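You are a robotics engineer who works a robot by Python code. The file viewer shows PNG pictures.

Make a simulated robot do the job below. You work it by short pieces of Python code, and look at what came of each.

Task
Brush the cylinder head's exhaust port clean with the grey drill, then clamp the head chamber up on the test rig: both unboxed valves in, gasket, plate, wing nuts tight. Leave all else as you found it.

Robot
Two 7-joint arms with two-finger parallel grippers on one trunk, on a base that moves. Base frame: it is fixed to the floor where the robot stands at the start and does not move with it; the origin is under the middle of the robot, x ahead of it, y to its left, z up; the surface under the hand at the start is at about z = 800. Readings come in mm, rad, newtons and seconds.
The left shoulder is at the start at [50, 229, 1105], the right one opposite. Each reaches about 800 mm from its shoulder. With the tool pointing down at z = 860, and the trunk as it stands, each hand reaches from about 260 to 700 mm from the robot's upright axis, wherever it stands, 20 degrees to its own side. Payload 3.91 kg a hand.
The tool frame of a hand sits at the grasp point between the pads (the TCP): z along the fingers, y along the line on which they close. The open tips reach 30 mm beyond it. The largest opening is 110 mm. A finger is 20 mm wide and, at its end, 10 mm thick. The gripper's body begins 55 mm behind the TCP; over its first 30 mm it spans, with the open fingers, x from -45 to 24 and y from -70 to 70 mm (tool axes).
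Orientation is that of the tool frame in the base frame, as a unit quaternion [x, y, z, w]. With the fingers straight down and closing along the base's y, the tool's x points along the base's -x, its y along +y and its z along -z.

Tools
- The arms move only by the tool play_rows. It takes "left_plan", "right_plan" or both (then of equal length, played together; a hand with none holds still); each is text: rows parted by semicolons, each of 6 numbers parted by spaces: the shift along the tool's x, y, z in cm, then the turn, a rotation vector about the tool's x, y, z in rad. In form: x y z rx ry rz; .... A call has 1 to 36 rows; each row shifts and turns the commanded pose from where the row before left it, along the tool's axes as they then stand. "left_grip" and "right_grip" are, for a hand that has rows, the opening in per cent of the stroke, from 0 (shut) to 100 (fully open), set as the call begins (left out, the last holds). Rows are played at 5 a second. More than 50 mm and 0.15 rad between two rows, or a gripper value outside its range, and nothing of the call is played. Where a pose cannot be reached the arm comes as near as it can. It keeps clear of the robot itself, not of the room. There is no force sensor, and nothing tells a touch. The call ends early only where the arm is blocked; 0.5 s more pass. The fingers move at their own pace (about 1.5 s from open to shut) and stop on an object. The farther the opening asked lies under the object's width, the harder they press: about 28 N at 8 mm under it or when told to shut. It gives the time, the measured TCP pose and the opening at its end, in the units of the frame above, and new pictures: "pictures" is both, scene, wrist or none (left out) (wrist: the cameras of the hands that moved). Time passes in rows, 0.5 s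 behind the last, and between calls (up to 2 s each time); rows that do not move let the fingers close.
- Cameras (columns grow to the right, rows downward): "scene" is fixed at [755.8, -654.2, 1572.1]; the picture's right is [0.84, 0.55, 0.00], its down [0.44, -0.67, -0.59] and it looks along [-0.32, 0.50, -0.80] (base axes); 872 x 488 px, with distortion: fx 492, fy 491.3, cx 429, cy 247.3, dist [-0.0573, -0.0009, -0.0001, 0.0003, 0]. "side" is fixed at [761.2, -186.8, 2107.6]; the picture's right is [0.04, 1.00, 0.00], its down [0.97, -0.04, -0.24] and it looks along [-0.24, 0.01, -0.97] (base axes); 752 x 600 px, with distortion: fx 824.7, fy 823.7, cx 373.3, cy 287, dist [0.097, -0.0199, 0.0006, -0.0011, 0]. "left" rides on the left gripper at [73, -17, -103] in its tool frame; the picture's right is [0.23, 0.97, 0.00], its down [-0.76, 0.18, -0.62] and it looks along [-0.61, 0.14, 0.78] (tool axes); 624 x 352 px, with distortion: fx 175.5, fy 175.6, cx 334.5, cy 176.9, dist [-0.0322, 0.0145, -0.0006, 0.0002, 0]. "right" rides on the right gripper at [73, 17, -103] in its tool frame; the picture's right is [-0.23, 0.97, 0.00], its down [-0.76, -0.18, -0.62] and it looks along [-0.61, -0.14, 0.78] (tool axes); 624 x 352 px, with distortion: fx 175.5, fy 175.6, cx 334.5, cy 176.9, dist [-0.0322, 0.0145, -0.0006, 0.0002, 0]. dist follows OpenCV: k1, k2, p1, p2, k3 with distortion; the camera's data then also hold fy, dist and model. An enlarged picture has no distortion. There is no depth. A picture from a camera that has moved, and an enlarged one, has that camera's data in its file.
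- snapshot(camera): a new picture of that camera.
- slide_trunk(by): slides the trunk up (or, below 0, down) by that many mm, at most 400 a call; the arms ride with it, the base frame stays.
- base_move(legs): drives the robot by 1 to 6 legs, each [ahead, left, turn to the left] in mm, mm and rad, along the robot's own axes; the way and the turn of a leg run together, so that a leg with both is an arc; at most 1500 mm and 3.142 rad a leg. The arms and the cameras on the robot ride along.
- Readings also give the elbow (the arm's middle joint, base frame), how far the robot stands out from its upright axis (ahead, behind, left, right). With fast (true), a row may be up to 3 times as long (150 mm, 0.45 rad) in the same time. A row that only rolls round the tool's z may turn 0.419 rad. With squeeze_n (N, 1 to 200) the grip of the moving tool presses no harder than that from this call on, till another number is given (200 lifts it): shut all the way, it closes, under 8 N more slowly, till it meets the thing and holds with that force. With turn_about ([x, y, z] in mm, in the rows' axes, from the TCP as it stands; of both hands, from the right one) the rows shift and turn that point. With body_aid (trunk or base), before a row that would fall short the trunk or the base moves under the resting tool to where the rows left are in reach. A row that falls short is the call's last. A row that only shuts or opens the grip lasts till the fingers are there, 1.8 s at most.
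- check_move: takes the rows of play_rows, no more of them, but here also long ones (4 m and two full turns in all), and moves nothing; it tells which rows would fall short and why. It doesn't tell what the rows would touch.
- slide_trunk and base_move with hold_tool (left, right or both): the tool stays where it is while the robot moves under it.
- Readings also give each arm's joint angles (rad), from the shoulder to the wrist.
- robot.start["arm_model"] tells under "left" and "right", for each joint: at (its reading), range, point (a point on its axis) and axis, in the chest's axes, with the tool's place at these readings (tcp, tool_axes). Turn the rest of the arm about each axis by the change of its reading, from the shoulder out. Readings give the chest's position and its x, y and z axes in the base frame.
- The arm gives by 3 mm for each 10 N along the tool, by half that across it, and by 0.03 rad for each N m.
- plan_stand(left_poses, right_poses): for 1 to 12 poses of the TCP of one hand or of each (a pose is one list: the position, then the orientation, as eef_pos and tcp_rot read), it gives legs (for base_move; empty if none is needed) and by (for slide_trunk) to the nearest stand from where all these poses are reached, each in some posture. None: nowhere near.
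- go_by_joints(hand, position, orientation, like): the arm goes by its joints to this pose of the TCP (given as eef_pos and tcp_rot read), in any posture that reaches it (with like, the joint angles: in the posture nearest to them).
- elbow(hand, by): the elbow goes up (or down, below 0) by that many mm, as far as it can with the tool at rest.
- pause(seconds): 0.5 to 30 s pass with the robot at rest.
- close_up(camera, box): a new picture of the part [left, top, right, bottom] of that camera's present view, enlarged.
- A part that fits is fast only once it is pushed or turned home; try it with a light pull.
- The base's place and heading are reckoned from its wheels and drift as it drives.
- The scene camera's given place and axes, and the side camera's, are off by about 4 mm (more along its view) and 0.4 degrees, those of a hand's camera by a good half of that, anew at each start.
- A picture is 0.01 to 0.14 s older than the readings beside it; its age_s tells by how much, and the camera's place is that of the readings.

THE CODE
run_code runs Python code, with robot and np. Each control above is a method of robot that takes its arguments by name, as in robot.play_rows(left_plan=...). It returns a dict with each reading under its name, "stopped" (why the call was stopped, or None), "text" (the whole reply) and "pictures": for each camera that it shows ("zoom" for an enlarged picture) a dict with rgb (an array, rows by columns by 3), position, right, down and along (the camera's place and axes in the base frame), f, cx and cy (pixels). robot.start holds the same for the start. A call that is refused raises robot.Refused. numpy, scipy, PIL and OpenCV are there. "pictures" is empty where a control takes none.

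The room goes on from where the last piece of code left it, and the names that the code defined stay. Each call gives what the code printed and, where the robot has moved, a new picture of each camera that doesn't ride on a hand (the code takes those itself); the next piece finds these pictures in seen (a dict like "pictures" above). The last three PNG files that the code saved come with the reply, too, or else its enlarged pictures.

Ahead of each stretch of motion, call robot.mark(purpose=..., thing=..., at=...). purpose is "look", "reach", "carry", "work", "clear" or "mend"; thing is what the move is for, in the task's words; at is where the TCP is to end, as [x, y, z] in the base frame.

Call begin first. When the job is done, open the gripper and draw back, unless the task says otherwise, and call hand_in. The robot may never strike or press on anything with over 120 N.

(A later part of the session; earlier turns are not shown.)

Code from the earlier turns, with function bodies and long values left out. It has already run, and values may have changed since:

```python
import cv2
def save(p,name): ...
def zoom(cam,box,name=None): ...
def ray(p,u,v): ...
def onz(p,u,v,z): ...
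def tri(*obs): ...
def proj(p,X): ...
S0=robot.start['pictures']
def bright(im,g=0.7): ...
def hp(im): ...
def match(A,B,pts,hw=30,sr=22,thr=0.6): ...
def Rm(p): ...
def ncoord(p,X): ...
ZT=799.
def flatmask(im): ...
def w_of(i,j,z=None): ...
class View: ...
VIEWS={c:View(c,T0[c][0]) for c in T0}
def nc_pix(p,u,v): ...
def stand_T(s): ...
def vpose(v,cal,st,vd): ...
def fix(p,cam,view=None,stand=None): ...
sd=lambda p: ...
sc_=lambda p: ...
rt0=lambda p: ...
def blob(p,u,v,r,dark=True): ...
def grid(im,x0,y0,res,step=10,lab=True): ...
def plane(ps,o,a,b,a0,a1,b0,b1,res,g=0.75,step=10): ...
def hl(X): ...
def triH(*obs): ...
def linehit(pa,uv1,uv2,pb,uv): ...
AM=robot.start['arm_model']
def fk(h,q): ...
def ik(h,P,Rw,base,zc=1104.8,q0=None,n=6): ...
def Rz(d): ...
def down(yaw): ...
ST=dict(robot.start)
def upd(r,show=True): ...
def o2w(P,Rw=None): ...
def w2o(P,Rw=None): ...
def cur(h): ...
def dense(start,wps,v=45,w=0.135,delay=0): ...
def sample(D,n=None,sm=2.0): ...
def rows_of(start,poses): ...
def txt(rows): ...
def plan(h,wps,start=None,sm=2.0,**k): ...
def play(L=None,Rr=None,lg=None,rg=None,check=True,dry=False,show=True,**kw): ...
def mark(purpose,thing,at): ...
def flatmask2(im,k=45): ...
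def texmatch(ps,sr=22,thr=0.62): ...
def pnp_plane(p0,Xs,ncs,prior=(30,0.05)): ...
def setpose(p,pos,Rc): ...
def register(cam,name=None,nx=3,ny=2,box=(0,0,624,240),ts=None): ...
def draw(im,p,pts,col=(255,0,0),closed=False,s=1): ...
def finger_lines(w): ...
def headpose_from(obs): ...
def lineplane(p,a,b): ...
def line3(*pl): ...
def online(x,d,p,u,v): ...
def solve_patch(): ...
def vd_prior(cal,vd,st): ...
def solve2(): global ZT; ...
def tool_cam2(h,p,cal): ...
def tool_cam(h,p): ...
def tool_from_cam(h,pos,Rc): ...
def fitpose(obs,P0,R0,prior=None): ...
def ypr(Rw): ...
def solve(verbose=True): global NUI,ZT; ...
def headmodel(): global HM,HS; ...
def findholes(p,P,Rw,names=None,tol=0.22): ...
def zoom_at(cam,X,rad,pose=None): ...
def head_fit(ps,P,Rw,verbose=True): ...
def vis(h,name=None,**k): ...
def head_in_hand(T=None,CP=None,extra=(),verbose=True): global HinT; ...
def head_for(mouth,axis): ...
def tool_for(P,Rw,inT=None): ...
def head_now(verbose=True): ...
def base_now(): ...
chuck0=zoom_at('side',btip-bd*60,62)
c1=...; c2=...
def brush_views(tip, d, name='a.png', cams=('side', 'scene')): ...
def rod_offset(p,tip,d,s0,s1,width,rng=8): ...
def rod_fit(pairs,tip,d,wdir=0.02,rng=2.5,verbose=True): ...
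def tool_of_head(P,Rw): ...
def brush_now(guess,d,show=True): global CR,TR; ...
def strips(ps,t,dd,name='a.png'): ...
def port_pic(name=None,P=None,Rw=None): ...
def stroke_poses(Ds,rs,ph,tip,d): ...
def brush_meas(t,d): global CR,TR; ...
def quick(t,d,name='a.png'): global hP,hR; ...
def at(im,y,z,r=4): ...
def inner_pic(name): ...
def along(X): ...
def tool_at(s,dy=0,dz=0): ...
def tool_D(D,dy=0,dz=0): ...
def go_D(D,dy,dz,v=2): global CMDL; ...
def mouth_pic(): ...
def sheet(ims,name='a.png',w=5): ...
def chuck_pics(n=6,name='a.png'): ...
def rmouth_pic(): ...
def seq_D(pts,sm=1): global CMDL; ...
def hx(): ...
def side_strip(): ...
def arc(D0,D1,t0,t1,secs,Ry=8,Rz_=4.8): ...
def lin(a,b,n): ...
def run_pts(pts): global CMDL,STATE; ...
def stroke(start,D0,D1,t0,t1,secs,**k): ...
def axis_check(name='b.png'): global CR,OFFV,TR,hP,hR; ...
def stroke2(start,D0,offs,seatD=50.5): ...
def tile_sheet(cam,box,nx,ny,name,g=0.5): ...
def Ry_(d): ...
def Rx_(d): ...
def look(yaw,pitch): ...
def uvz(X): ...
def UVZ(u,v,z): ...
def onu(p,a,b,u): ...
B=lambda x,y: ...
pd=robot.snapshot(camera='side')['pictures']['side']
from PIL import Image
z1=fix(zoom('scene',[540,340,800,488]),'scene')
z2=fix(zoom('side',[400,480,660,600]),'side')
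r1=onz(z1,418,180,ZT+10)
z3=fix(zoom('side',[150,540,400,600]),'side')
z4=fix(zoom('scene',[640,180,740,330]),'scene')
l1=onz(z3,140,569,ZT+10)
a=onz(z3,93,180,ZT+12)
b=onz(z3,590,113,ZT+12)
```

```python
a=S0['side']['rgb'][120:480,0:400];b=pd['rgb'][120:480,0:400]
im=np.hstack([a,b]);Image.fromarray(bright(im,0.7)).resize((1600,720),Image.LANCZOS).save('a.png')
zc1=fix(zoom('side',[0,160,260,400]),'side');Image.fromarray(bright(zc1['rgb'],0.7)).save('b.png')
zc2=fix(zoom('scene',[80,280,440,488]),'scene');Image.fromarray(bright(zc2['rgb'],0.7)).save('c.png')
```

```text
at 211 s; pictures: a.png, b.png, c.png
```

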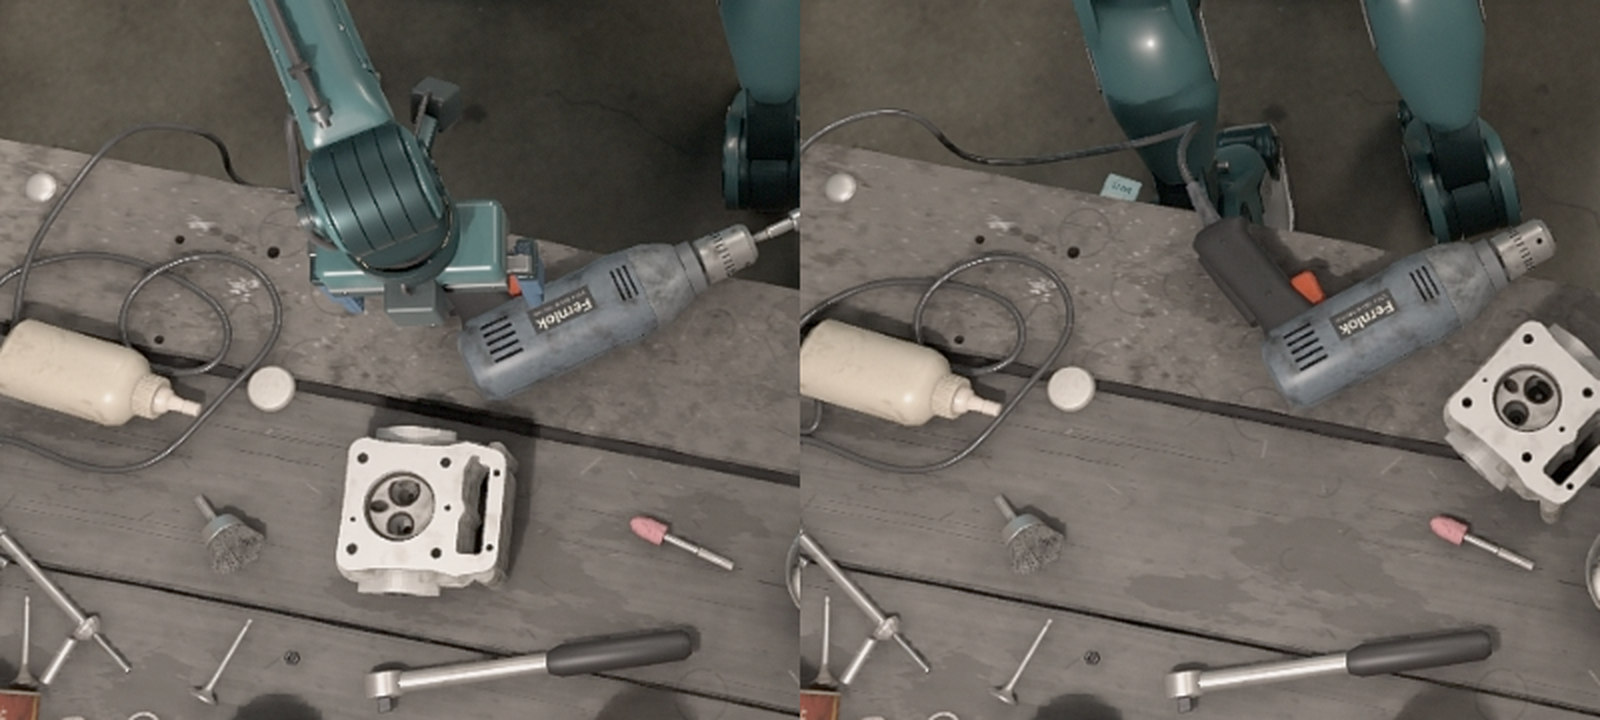

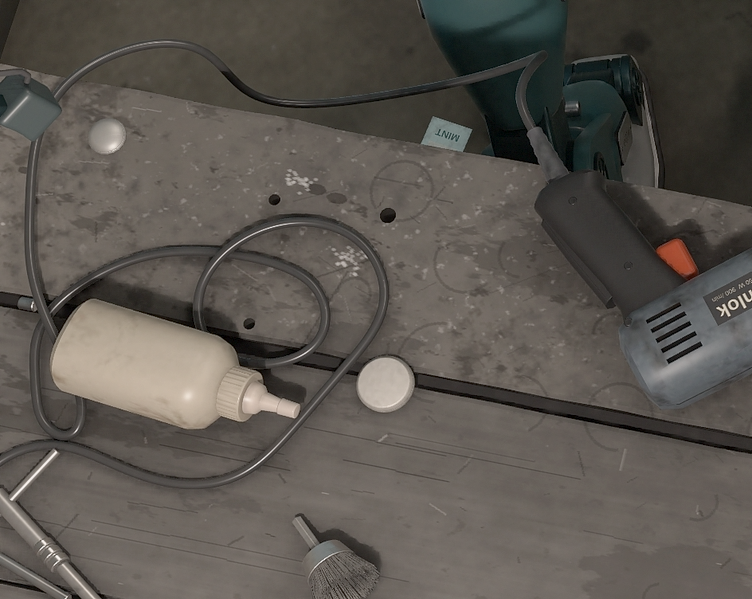

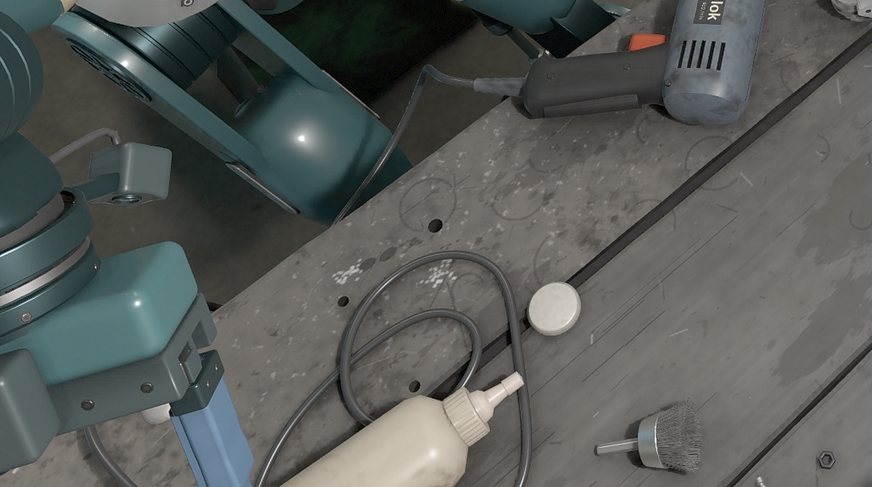

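```python
def chestT():
    c=np.array(ST['chest position']);A=np.array(ST['chest axes']).T
    return o2w(c,A)
def joints_w(h,q=None,T=None):
    c,A=T or chestT();P,Rw,pts,ax=fk(h,np.array(ST[h+'_joint angles']) if q is None else q)
    return pts@A.T+c,ax@A.T,A@P+c,A@Rw
def overlay(p,name,g=0.6):
    im=bright(p['rgb'],g).copy()
    for h in('left','right'):
        pts,ax,P,Rw=joints_w(h);pp=np.vstack([pts,P]);uv=proj(p,pp)
        for i in range(len(pp)-1): cv2.line(im,tuple(int(x) for x in uv[i]),tuple(int(x) for x in uv[i+1]),(255,255,0),1)
        for i in range(7):
            e=proj(p,[pts[i]-50*ax[i],pts[i]+50*ax[i]]);cv2.line(im,tuple(int(x) for x in e[0]),tuple(int(x) for x in e[1]),(255,0,0),1)
            cv2.putText(im,str(i+1),tuple(int(x) for x in uv[i]),0,0.5,(0,255,255),1)
    Image.fromarray(im).save(name)
za=fix(zoom('scene',[100,0,340,140]),'scene');overlay(za,'a.png')
zb=fix(zoom('scene',[0,130,300,420]),'scene');overlay(zb,'b.png')
zc=fix(zoom('side',[0,0,400,200]),'side');overlay(zc,'c.png')
for h in('left','right'): print(joints_w(h)[0])
```

```text
[[  70. -249. 1100.]
 [  60. -185. 1100.]
 [  18. -123. 1155.]
 [ -63.   31. 1286.]
 [  26.   70. 1287.]
 [ 222.  121. 1265.]
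 [ 254.  144. 1226.]]
[[ 124. -573. 1100.]
 [ 134. -637. 1100.]
 [ 159. -726. 1107.]
 [ 233. -929. 1135.]
 [ 290. -857. 1169.]
 [ 379. -682. 1225.]
 [ 406. -705. 1183.]]
at 211 s; pictures: a.png, b.png, c.png
```

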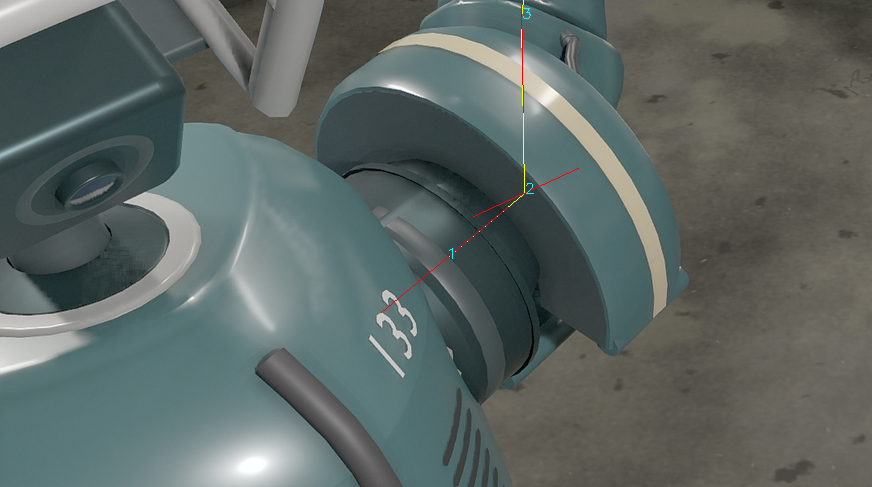

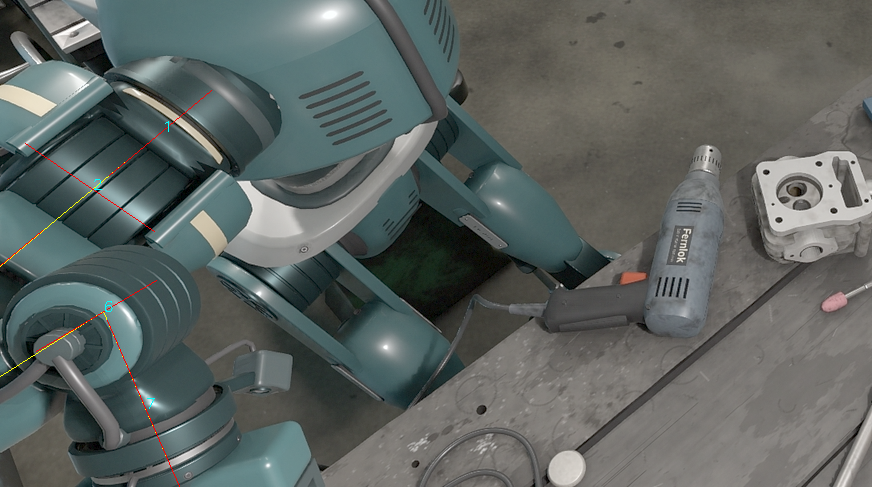

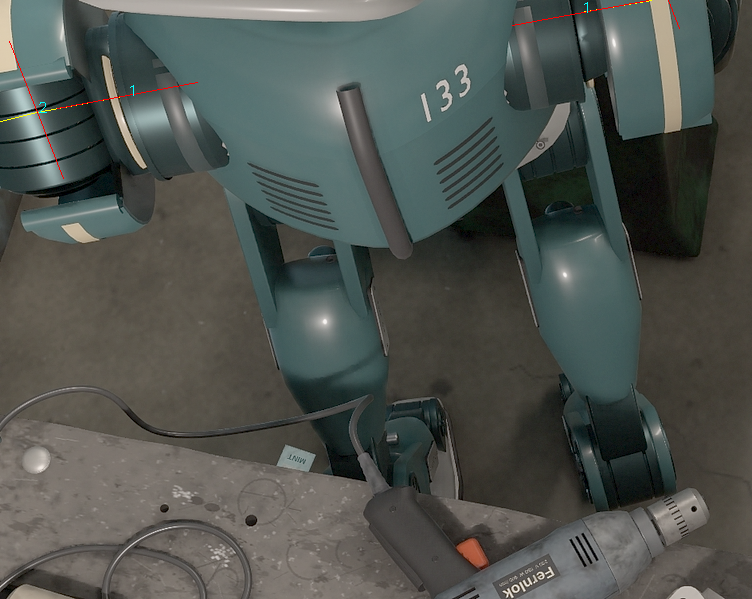

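```python
zr1=fix(zoom('side',[385,420,495,520]),'side');zr2=fix(zoom('scene',[530,250,640,320]),'scene')
zp1=fix(zoom('side',[295,350,395,430]),'side')
sheet([bright(x['rgb'],0.7) for x in(zr1,zr2,zp1)],'a.png',2) if False else None
save(zr1,'a.png');save(zr2,'b.png')
ims=[cv2.resize(bright(x['rgb'],0.7),(624,400)) for x in(chuck0,c1,c2,zp1)]
Image.fromarray(np.vstack([np.hstack(ims[:2]),np.hstack(ims[2:])])).save('c.png')
```

```text
at 211 s; pictures: a.png, b.png, c.png
```

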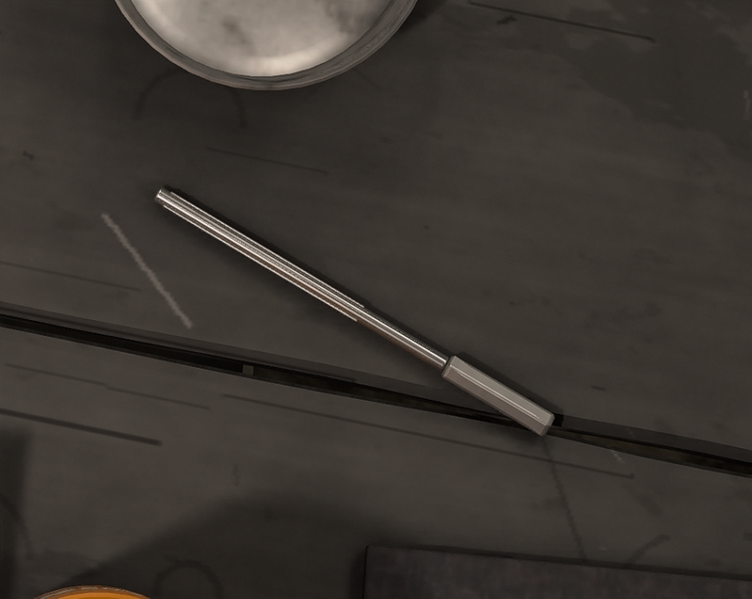

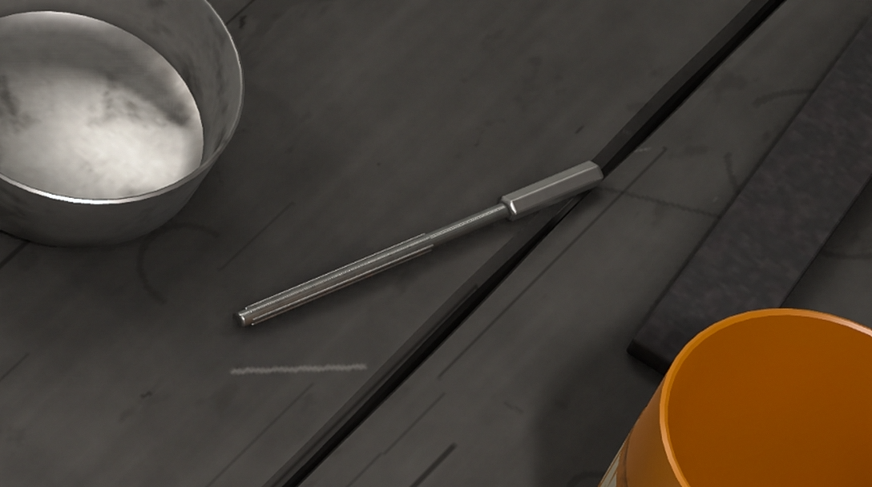

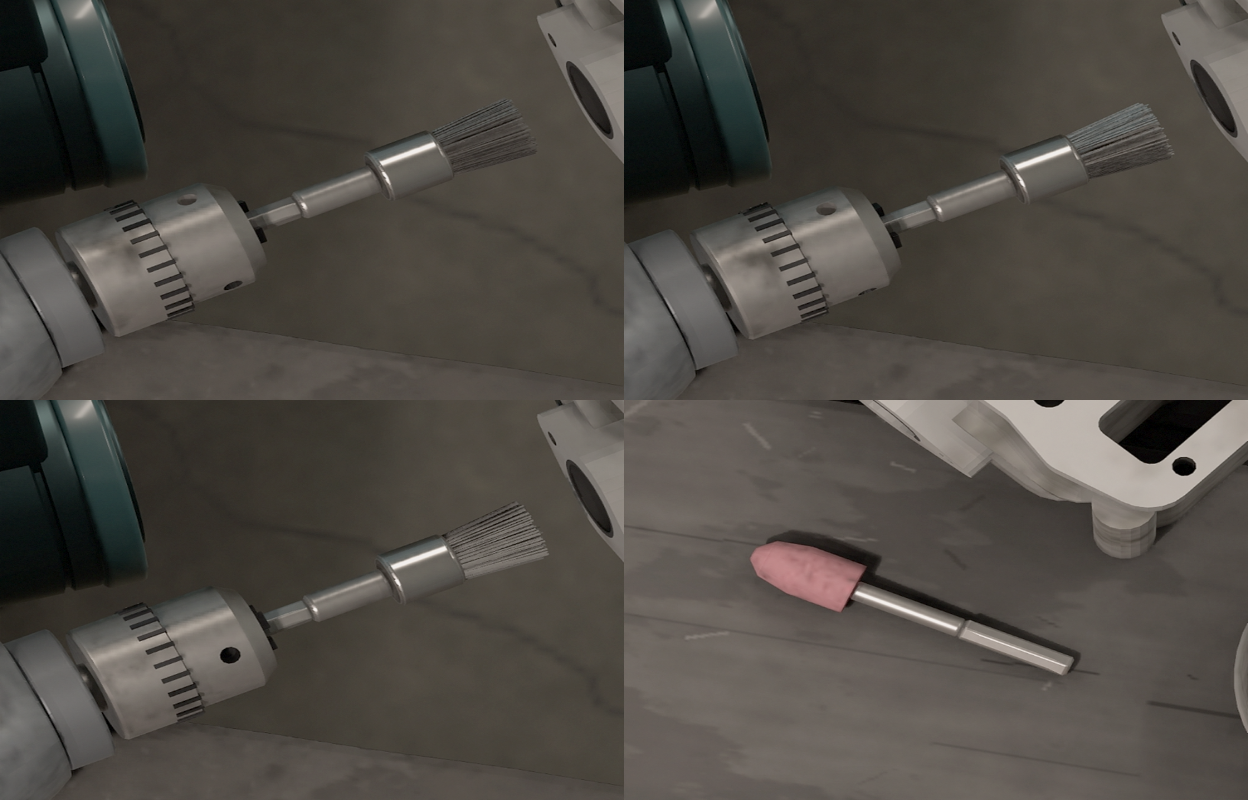

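```python
np.set_printoptions(precision=1,suppress=True)
Rt=tri((zr1,158,195),(zr2,237,319));Rs=tri((zr1,549,424),(zr2,600,170));print(Rt,Rs)
Rt_=onz(zr1,158,195,ZT+3);Rs_=onz(zr1,549,424,ZT+3.2);print(Rt_,Rs_,np.linalg.norm(Rt_-Rs_),np.degrees(np.arctan2(*(Rs_-Rt_)[1::-1])))
zd1=fix(zoom('side',[180,200,400,340]),'side');zd2=fix(zoom('scene',[260,200,440,350]),'scene')
a=np.radians(113.4);ad=np.array([np.cos(a),np.sin(a),0]);bd=np.array([-np.sin(a),np.cos(a),0])
o=np.array([363,-168,830.])
im=plane([zd1],o,bd,ad,-60,200,-290,30,0.3,0.7,10);Image.fromarray(im).save('a.png')
Image.fromarray(bright(zd2['rgb'],0.7)).save('b.png')
```

```text
(array([ 700.1, -140.5,  800.8]), [0.46, 0.46]) (array([762.2, -44.4, 803.5]), [0.71, 0.71])
[ 700.6 -140.5  802. ] [761.5 -44.3 802.2] 113.83364707495477 57.6968544984392
at 211 s; pictures: a.png, b.png
```

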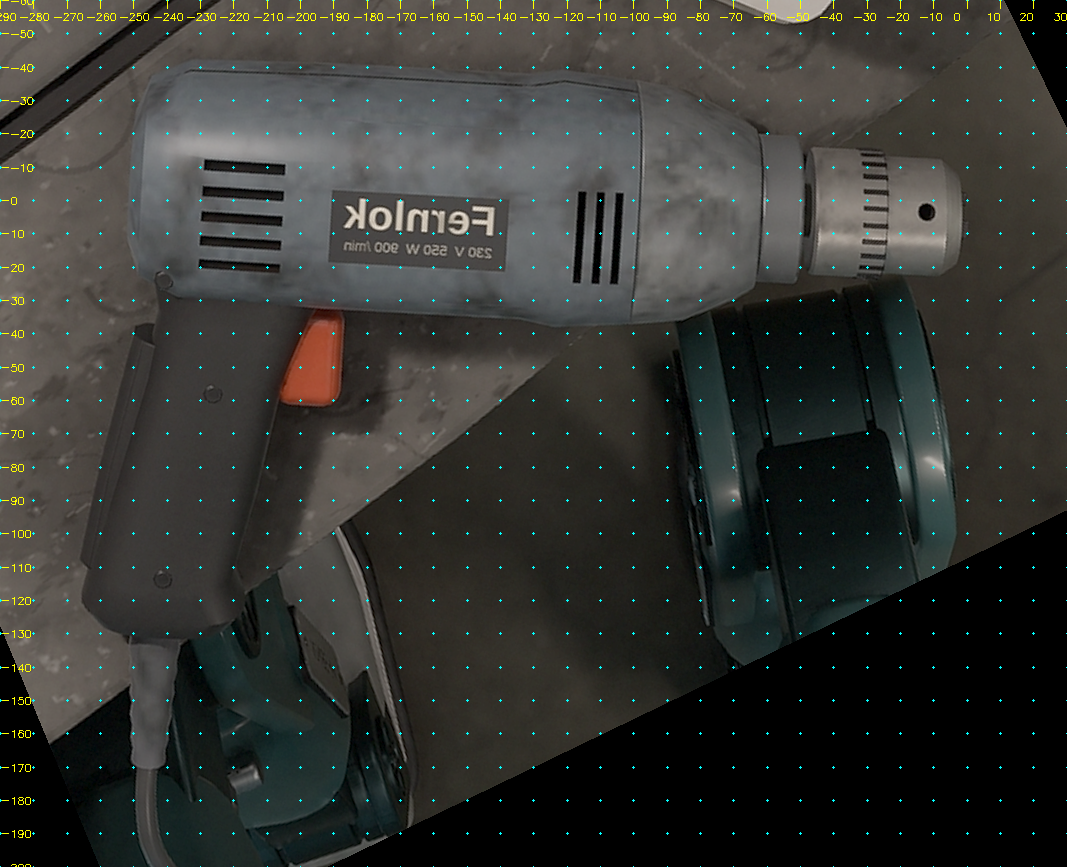

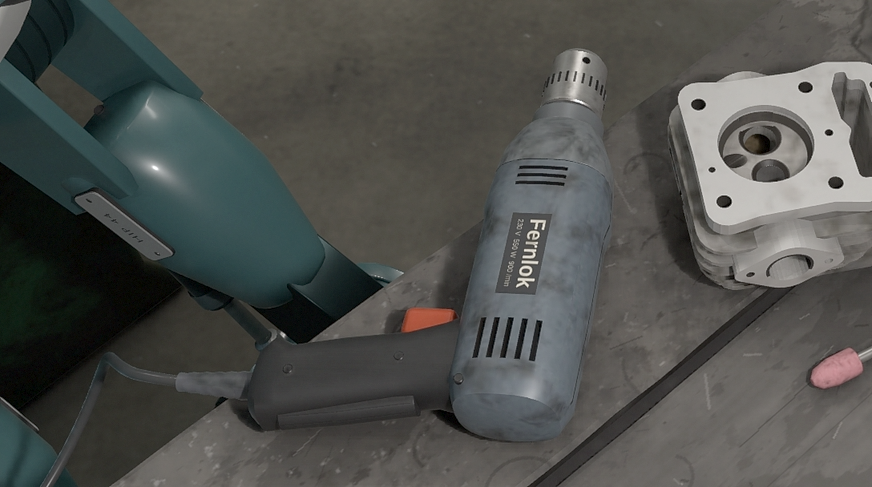

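```python
np.set_printoptions(precision=2,suppress=True)
DA0=115.7;DF0=o+ad*(-1)+bd*4.5
def dirv(d): return np.array([np.cos(np.radians(d)),np.sin(np.radians(d)),0.])
G0=DF0-151*dirv(DA0)+[0,0,6];print('front',DF0,'grip',G0)
base,zc=base_now();print(base,zc)
qL=np.array(ST['left_joint angles']);qR=np.array(ST['right_joint angles']);print(qL,qR)
for y in(DA0,DA0-180):
    print(y,ik('left',G0,down(y),base,zc,qL))
def Rin(phi,pitch=0,roll=0):
    z=np.array([np.cos(np.radians(phi))*np.cos(np.radians(pitch)),np.sin(np.radians(phi))*np.cos(np.radians(pitch)),-np.sin(np.radians(pitch))]);x=dirv(phi-90)
    return np.c_[x,np.cross(z,x),z]@Rz(roll)
for phi in(115,100,85,70):
  for G in([430,-300,975],[400,-260,975]):
    G=np.array(G,float);Pr=G-[0,0,6]-dirv(phi)*(250-151-23)
    print(phi,G,'L',ik('left',G,down(phi),base,zc,qL)[:2],'\n    R',ik('right',Pr,Rin(phi),base,zc,[0.3,0.6,0,1.8,0,0,0]))
```

```text
front [ 359.27 -170.7   830.  ] grip [ 424.75 -306.77  836.  ]
(np.float64(47.3), np.float64(-420.9), np.float64(0.16352119241392588)) 1099.6
[ 0.52  2.33 -0.54  1.91  1.84 -0.75  0.54] [ 2.25  1.44 -1.77  2.33  1.24 -1.93  1.55]
115.7 (array([-1.15,  2.57,  0.92,  2.  ,  1.84, -0.94,  3.  ]), 83.63180792591, array([ 280.98,    7.34, 1197.84]))
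-64.3 (array([-1.15,  2.57,  0.94,  2.1 ,  1.69, -0.95,  0.1 ]), 74.89662914980599, array([ 281.  ,    7.07, 1198.31]))
115 [ 430. -300.  975.] L (array([-1.12,  2.57,  1.26,  1.9 ,  1.97, -1.34,  3.  ]), 48.97153546644737) 
    R (array([ 0.92,  0.68, -1.09,  1.67, -0.53,  1.  ,  0.09]), 5.573601133547929e-05, array([ 366.79, -784.69,  954.8 ]))
115 [ 400. -260.  975.] L (array([-0.88,  2.57,  1.01,  2.03,  2.08, -1.2 ,  3.  ]), 23.328843673534777) 
    R (array([ 0.87,  0.6 , -1.07,  1.74, -0.66,  0.89,  0.19]), 2.0587637422025994e-05, array([ 367.39, -762.38,  936.17]))
100 [ 430. -300.  975.] L (array([-1.15,  2.57,  1.32,  1.98,  1.88, -1.37,  2.92]), 34.600031179083985) 
    R (array([ 0.67,  0.77, -0.89,  1.95, -0.8 ,  0.69,  0.29]), 0.00014203304634549953, array([ 320.51, -815.37,  925.  ]))
100 [ 400. -260.  975.] L (array([-1.05,  2.57,  1.21,  2.04,  1.94, -1.33,  2.92]), 0.0053302610593860935) 
    R (array([ 0.68,  0.69, -0.96,  2.02, -0.98,  0.57,  0.43]), 0.0002319092768635171, array([ 328.4 , -792.77,  912.64]))
85 [ 430. -300.  975.] L (array([-1.15,  2.57,  1.32,  1.98,  1.88, -1.37,  2.66]), 34.60912472097851) 
    R (array([ 0.66,  0.9 , -1.03,  2.2 , -1.07,  0.24,  0.53]), 0.0006676493711164598, array([ 304.5 , -846.6 ,  944.05]))
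85 [ 400. -260.  975.] L (array([-1.05,  2.57,  1.21,  2.04,  1.94, -1.33,  2.65]), 0.004817952887797787) 
    R (array([ 0.89,  0.83, -1.34,  2.25,  0.5 , -0.06, -1.03]), 0.0007602768805402758, array([ 342.99, -823.69,  963.29]))
70 [ 430. -300.  975.] L (array([-1.15,  2.57,  1.32,  1.98,  1.88, -1.37,  2.4 ]), 34.62137071442765) 
    R (array([ 0.46,  0.84, -0.96,  2.4 ,  0.23, -0.31, -0.95]), 0.0015070467626581941, array([ 275.8 , -837.38,  907.48]))
70 [ 400. -260.  975.] L (array([-1.05,  2.57,  1.21,  2.04,  1.94, -1.33,  2.39]), 0.004490332693331151) 
    R (array([ 0.42,  0.65, -1.01,  2.42,  0.12, -0.47, -0.98]), 0.0015931986043012348, array([ 275.16, -791.4 ,  868.85]))
at 211 s; pictures: none, as the robot has not moved
```

```python
def iks(h,P,Rw,base,zc,n=40,seed=0,show=4):
    rg=np.array(AM[h]['range']);mid=rg.mean(1);hw=(rg[:,1]-rg[:,0])/2;rs=np.random.RandomState(seed);out=[]
    for i in range(n):
        q,e,el=ik(h,P,Rw,base,zc,mid+hw*rs.uniform(-.7,.7,7))
        if e<0.5: out.append((np.abs((q-mid)/hw).max(),q,el))
    out.sort(key=lambda x:x[0]);res=[]
    for o_ in out:
        if all(np.abs(o_[1]-r_[1]).max()>0.5 for r_ in res): res.append(o_)
    for m_,q,el in res[:show]: print('  lim %.2f'%m_,q,el.round())
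    return res
for y in(DA0,DA0-180):
    print(y);iks('left',G0,down(y),base,zc,20)
    L=plan('left',[(G0+[0,0,110],down(y)),(G0,None)])
    print(len(L),robot.check_move(left_plan=txt(L[:36]))['text'])
```

```text
115.7
  lim 0.70 [ 1.57  0.43 -1.81  1.88 -1.65  1.35  0.18] [ 328.  -30. 1094.]
17 every row is in reach
-64.3
  lim 0.69 [ 1.52  0.44 -1.75  1.88  1.46 -1.39  0.17] [ 326.  -28. 1081.]
  lim 0.99 [ 1.6   0.42 -1.84  1.88 -1.63  1.31 -2.96] [ 329.  -33. 1103.]
19 every row is in reach
at 211 s; pictures: scene, side
```

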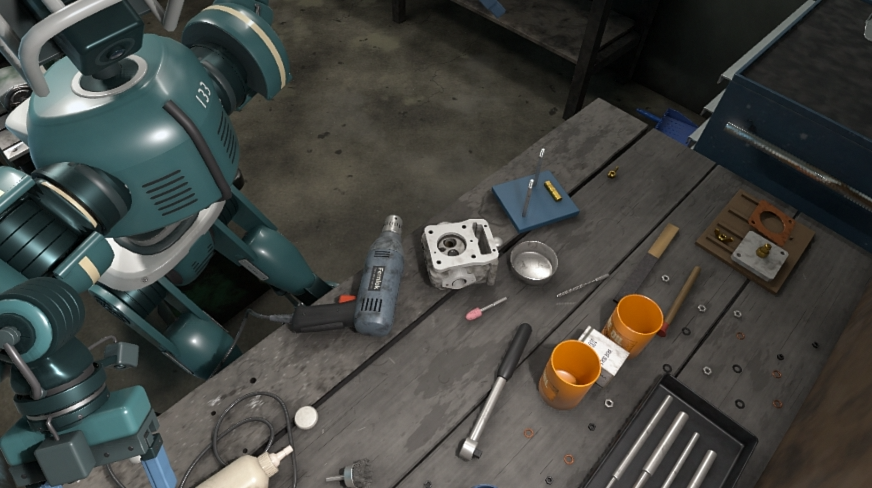

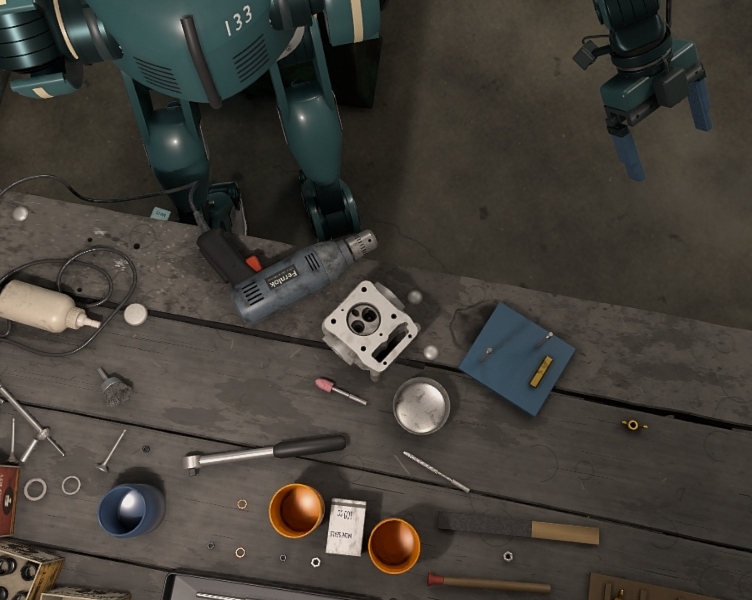

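```python
YG=DA0-180
mark('mend','grey drill, as a rake for the fallen brush',G0)
L=plan('left',[(np.array([425,-150,1040.]),down(-35)),(G0+[0,0,120],down(YG)),(G0+[0,0,70],None,25)])
r=play(L,lg=98)
T,cp=vis('left')
p=setpose(robot.snapshot(camera='left')['pictures']['left'],*cp)
zz=zoom_at('left',G0,130,cp);save(zz,'a.png')
```

```text
t 217.6 stopped: None
  left [ 423.55 -306.33  905.  ] yaw -64.1 z [   0.38    0.23 -100.  ] w 98.2 q [ 1.65  0.45 -1.66  1.92  1.61 -1.5   0.18]
  right [ 472.09 -759.43 1078.6 ] yaw -39.6 z [ 49.18 -41.04 -76.79] w 83.8 q [ 2.31  1.43 -1.82  2.32  1.26 -1.93  1.55]
left inliers 7 of 8 med 0.09 dpos [-0.32  0.52  1.62] drot mrad [2.77 3.27 0.76]
 tool by vision [ 424.31 -306.97  906.08] reading [ 423.55 -306.33  905.  ] z [   0.12    0.19 -100.  ]
at 218 s; pictures: scene, side, a.png
```

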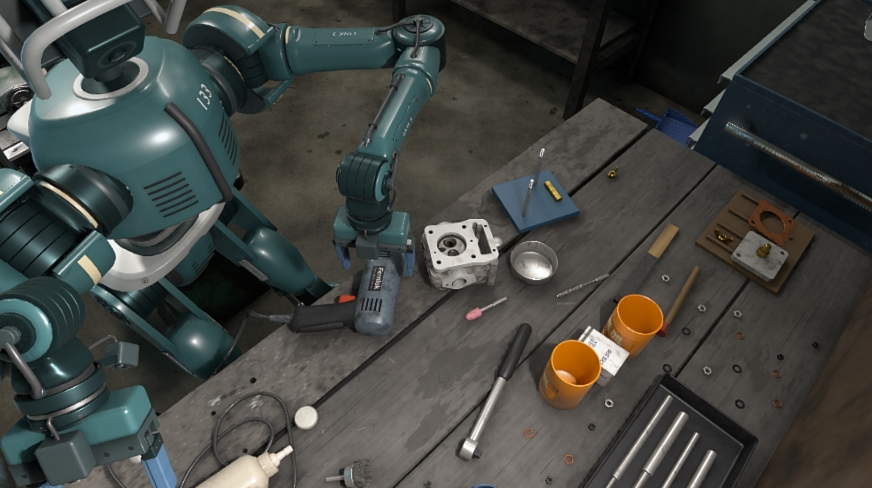

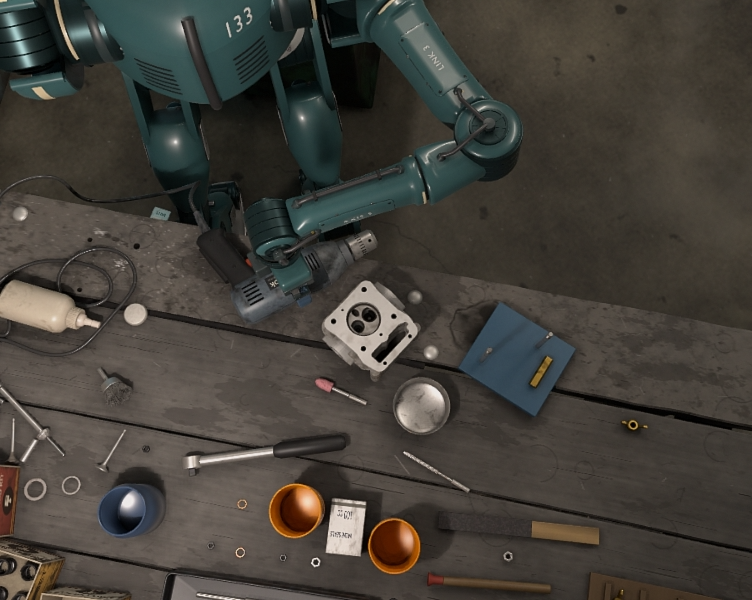

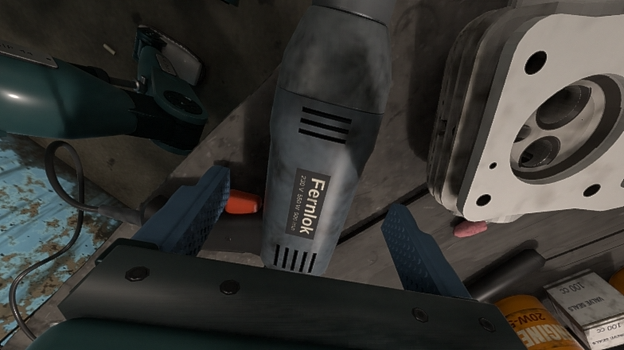

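```python
pts,ax,P,Rw=joints_w('left');print(pts)
zs=fix(zoom('side',[330,0,570,200]),'side')
d=pts[3]-20*np.cross(ax[3],ax[2])*0-pts[1];ua=-ax[2];ub=np.cross(ax[3],ua);print(ua,ub,(pts[3]-pts[1])@ub)
im=plane([zs],pts[1],ub,ua,-120,120,40,400,0.35,0.7,10);Image.fromarray(im).save('a.png')
zs2=fix(zoom('scene',[170,0,470,160]),'scene')
im=plane([zs2],pts[1],-ax[3] if ax[3][2]>0 else ax[3],ua,-120,120,-60,400,0.4,0.7,10);Image.fromarray(im).save('b.png')
tile_sheet('left',[0,0,420,260],2,2,'c.png',0.6)
```

```text
[[  70.79 -247.4  1095.02]
 [  60.3  -183.86 1095.02]
 [ 136.3  -130.6  1101.46]
 [ 324.97  -22.62 1115.65]
 [ 369.46 -109.82 1109.75]
 [ 423.03 -306.05 1095.12]
 [ 423.32 -305.99 1040.12]]
[0.82 0.57 0.07] [ 0.58 -0.82 -0.05] 20.050091773990783
at 218 s; pictures: a.png, b.png, c.png
```

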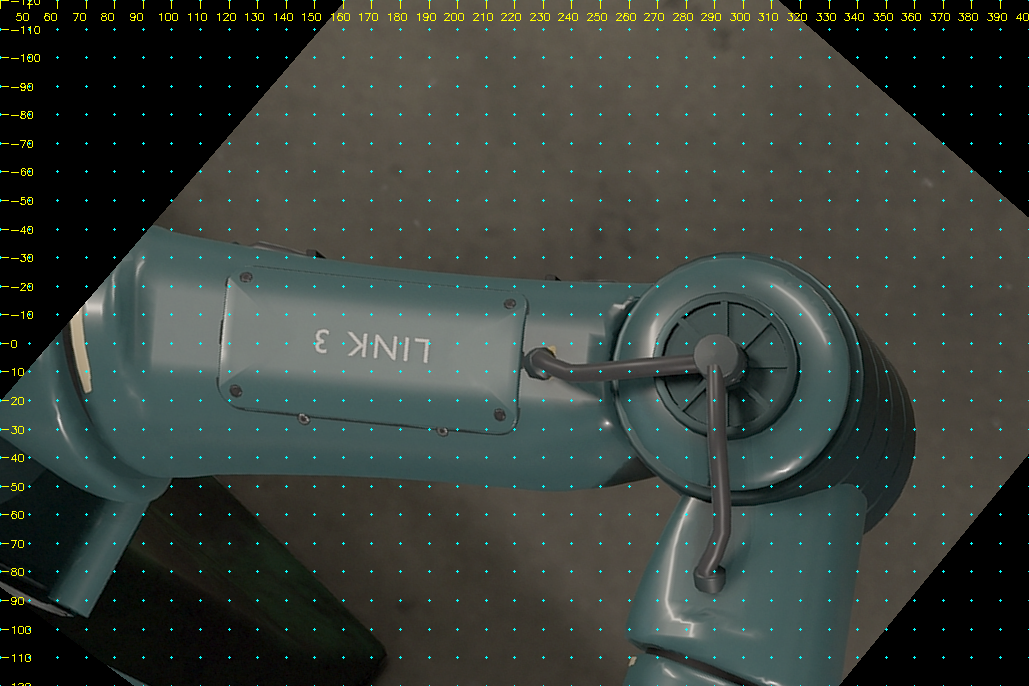

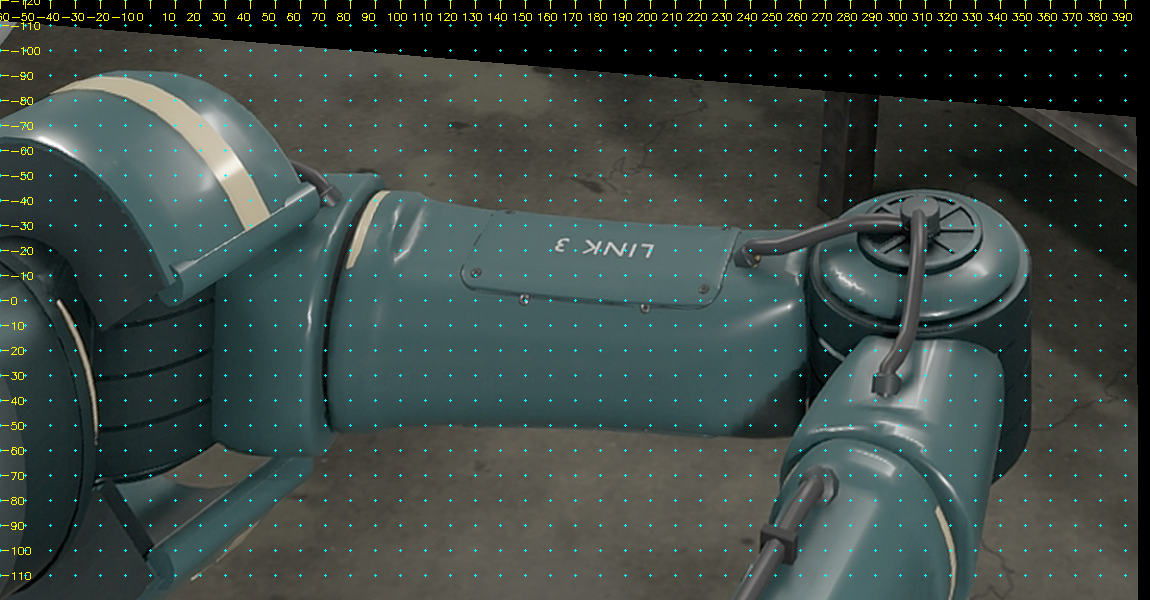

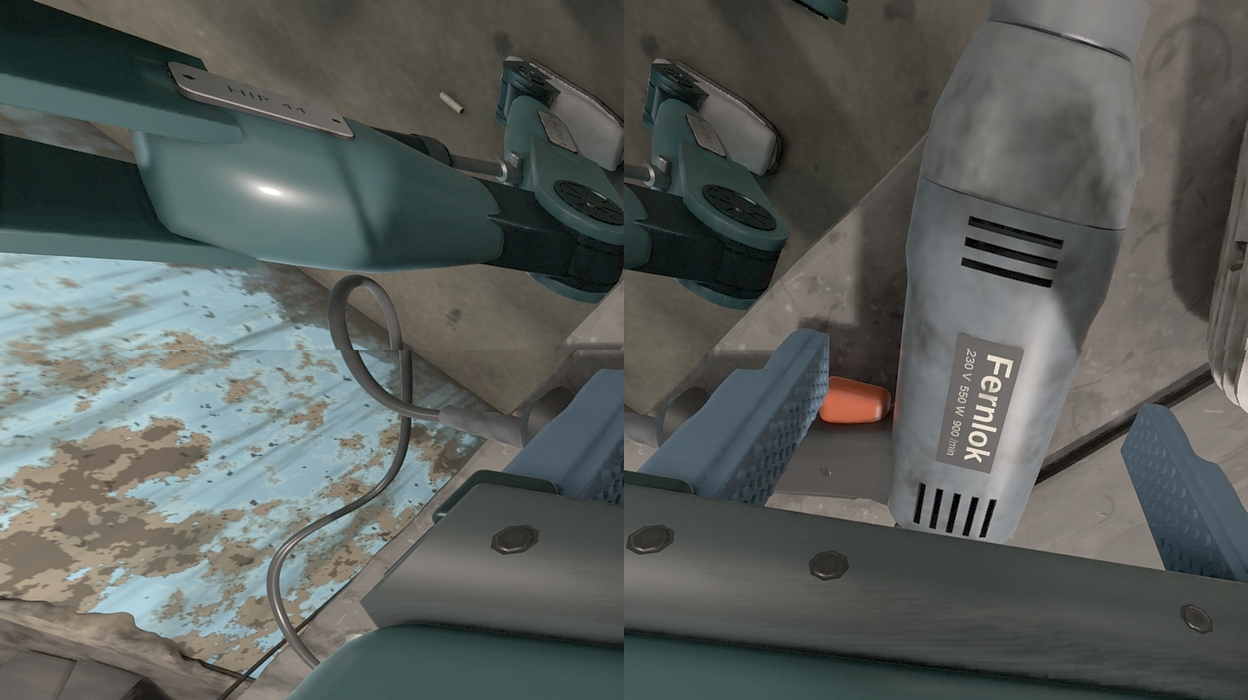

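```python
dv=T[0]-cur('left')[0]
r=play(plan('left',[(G0-dv*[1,1,1],down(YG),30)]),show=False)
r=play([np.zeros(6)],lg=0,check=False)
camA=zoom('left',[200,0,470,200]);qa=np.array(ST['left_joint angles']);Pa=cur('left')[0]
r=play([np.array([0,0,-0.7,0,0,0]),np.array([0,0,-1.3,0,0,0]),np.zeros(6),np.zeros(6)],check=False)
camB=zoom('left',[200,0,470,200]);print(cur('left')[0]-Pa)
sheet([bright(camA['rgb'],.7),bright(camB['rgb'],.7)],'a.png',2)
save(fix(zoom('scene',[230,190,470,360]),'scene'),'b.png')
```

```text
t 220.2 stopped: None
  left [ 423.85 -305.43  836.2 ] yaw -64.6 z [   0.66    0.29 -100.  ] w 69.9 q [ 1.51  0.43 -1.75  1.88  1.45 -1.39  0.18]
  right [ 472.29 -759.23 1078.5 ] yaw -39.6 z [ 49.18 -41.04 -76.79] w 83.8 q [ 2.28  1.44 -1.81  2.33  1.24 -1.92  1.56]
t 221.2 stopped: None
  left [ 424.55 -305.73  856.5 ] yaw -64.7 z [  -0.55   -0.12 -100.  ] w 69.9 q [ 1.54  0.44 -1.72  1.89  1.5  -1.43  0.17]
  right [ 471.99 -759.83 1077.9 ] yaw -39.6 z [ 49.18 -41.04 -76.79] w 83.8 q [ 2.28  1.44 -1.81  2.33  1.24 -1.92  1.56]
[ 0.7 -0.3 20.3]
at 221 s; pictures: scene, side, a.png, b.png
```

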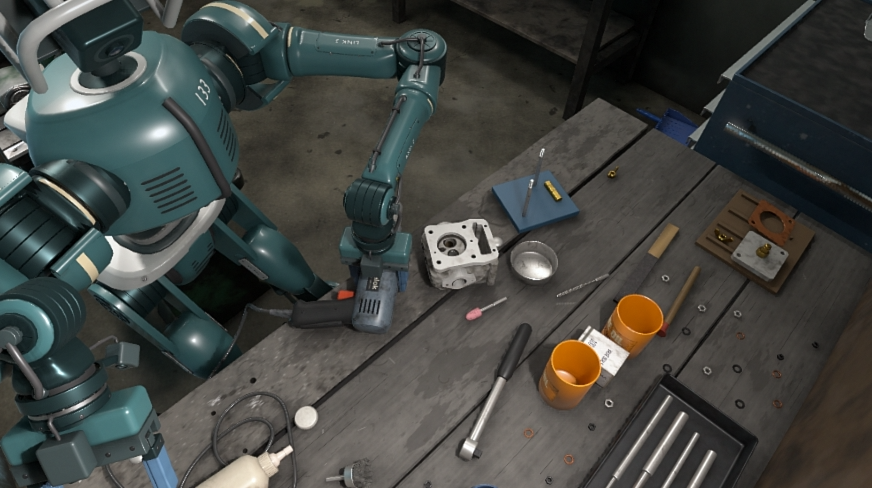

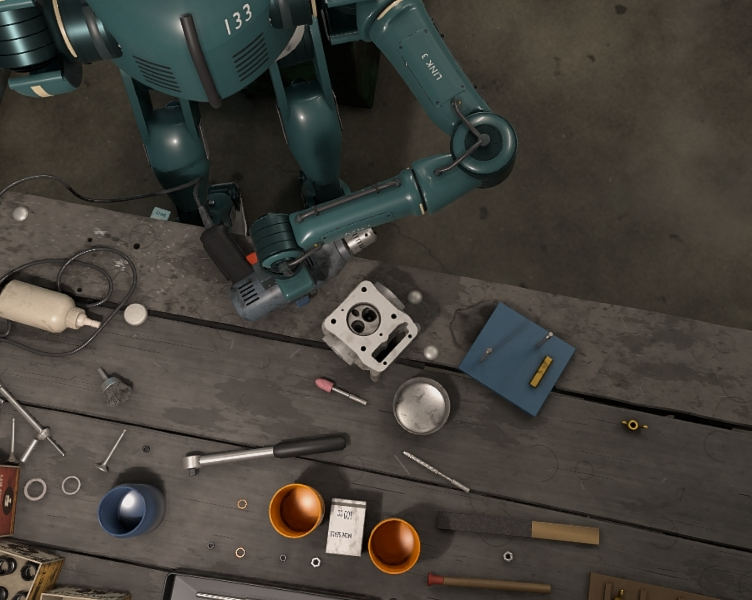

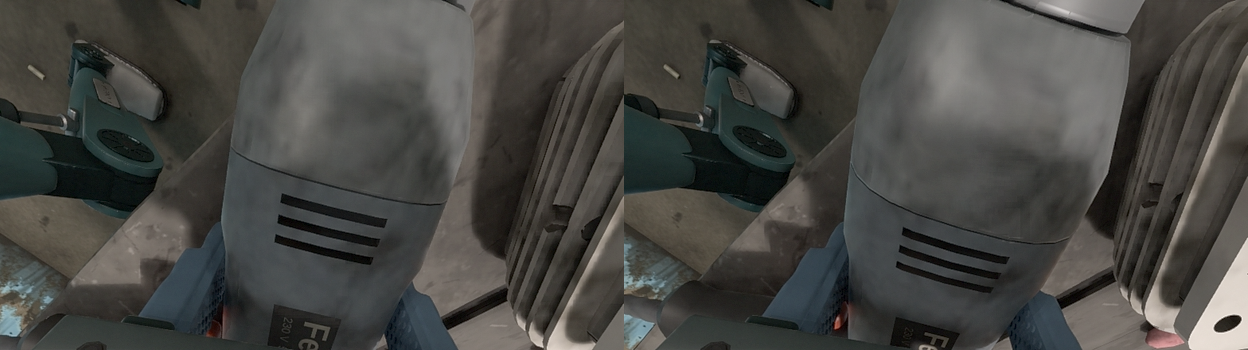

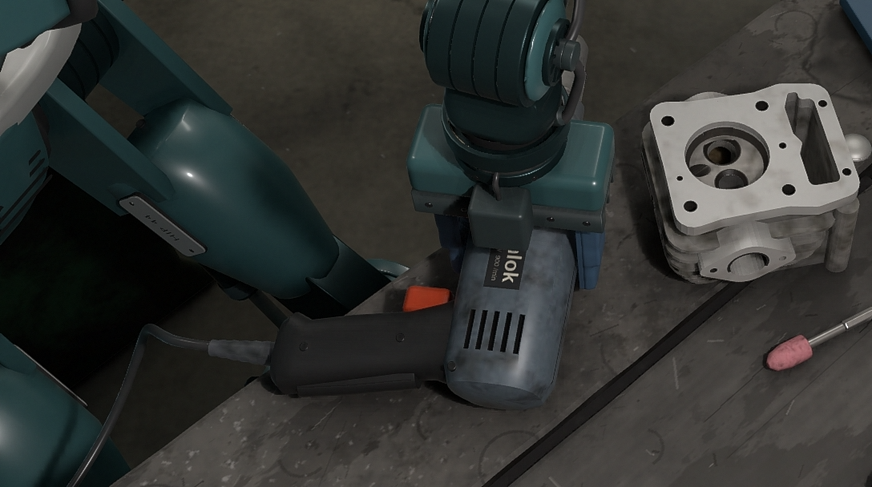

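```python
ze1=fix(zoom('side',[180,200,400,340]),'side');ze2=fix(zoom('scene',[260,200,440,350]),'scene')
sheet([bright(zd1['rgb'],.6),bright(ze1['rgb'],.6)],'a.png',2)
sheet([bright(zd2['rgb'],.6),bright(ze2['rgb'],.6)],'b.png',2)
```

```text
at 221 s; pictures: a.png, b.png
```

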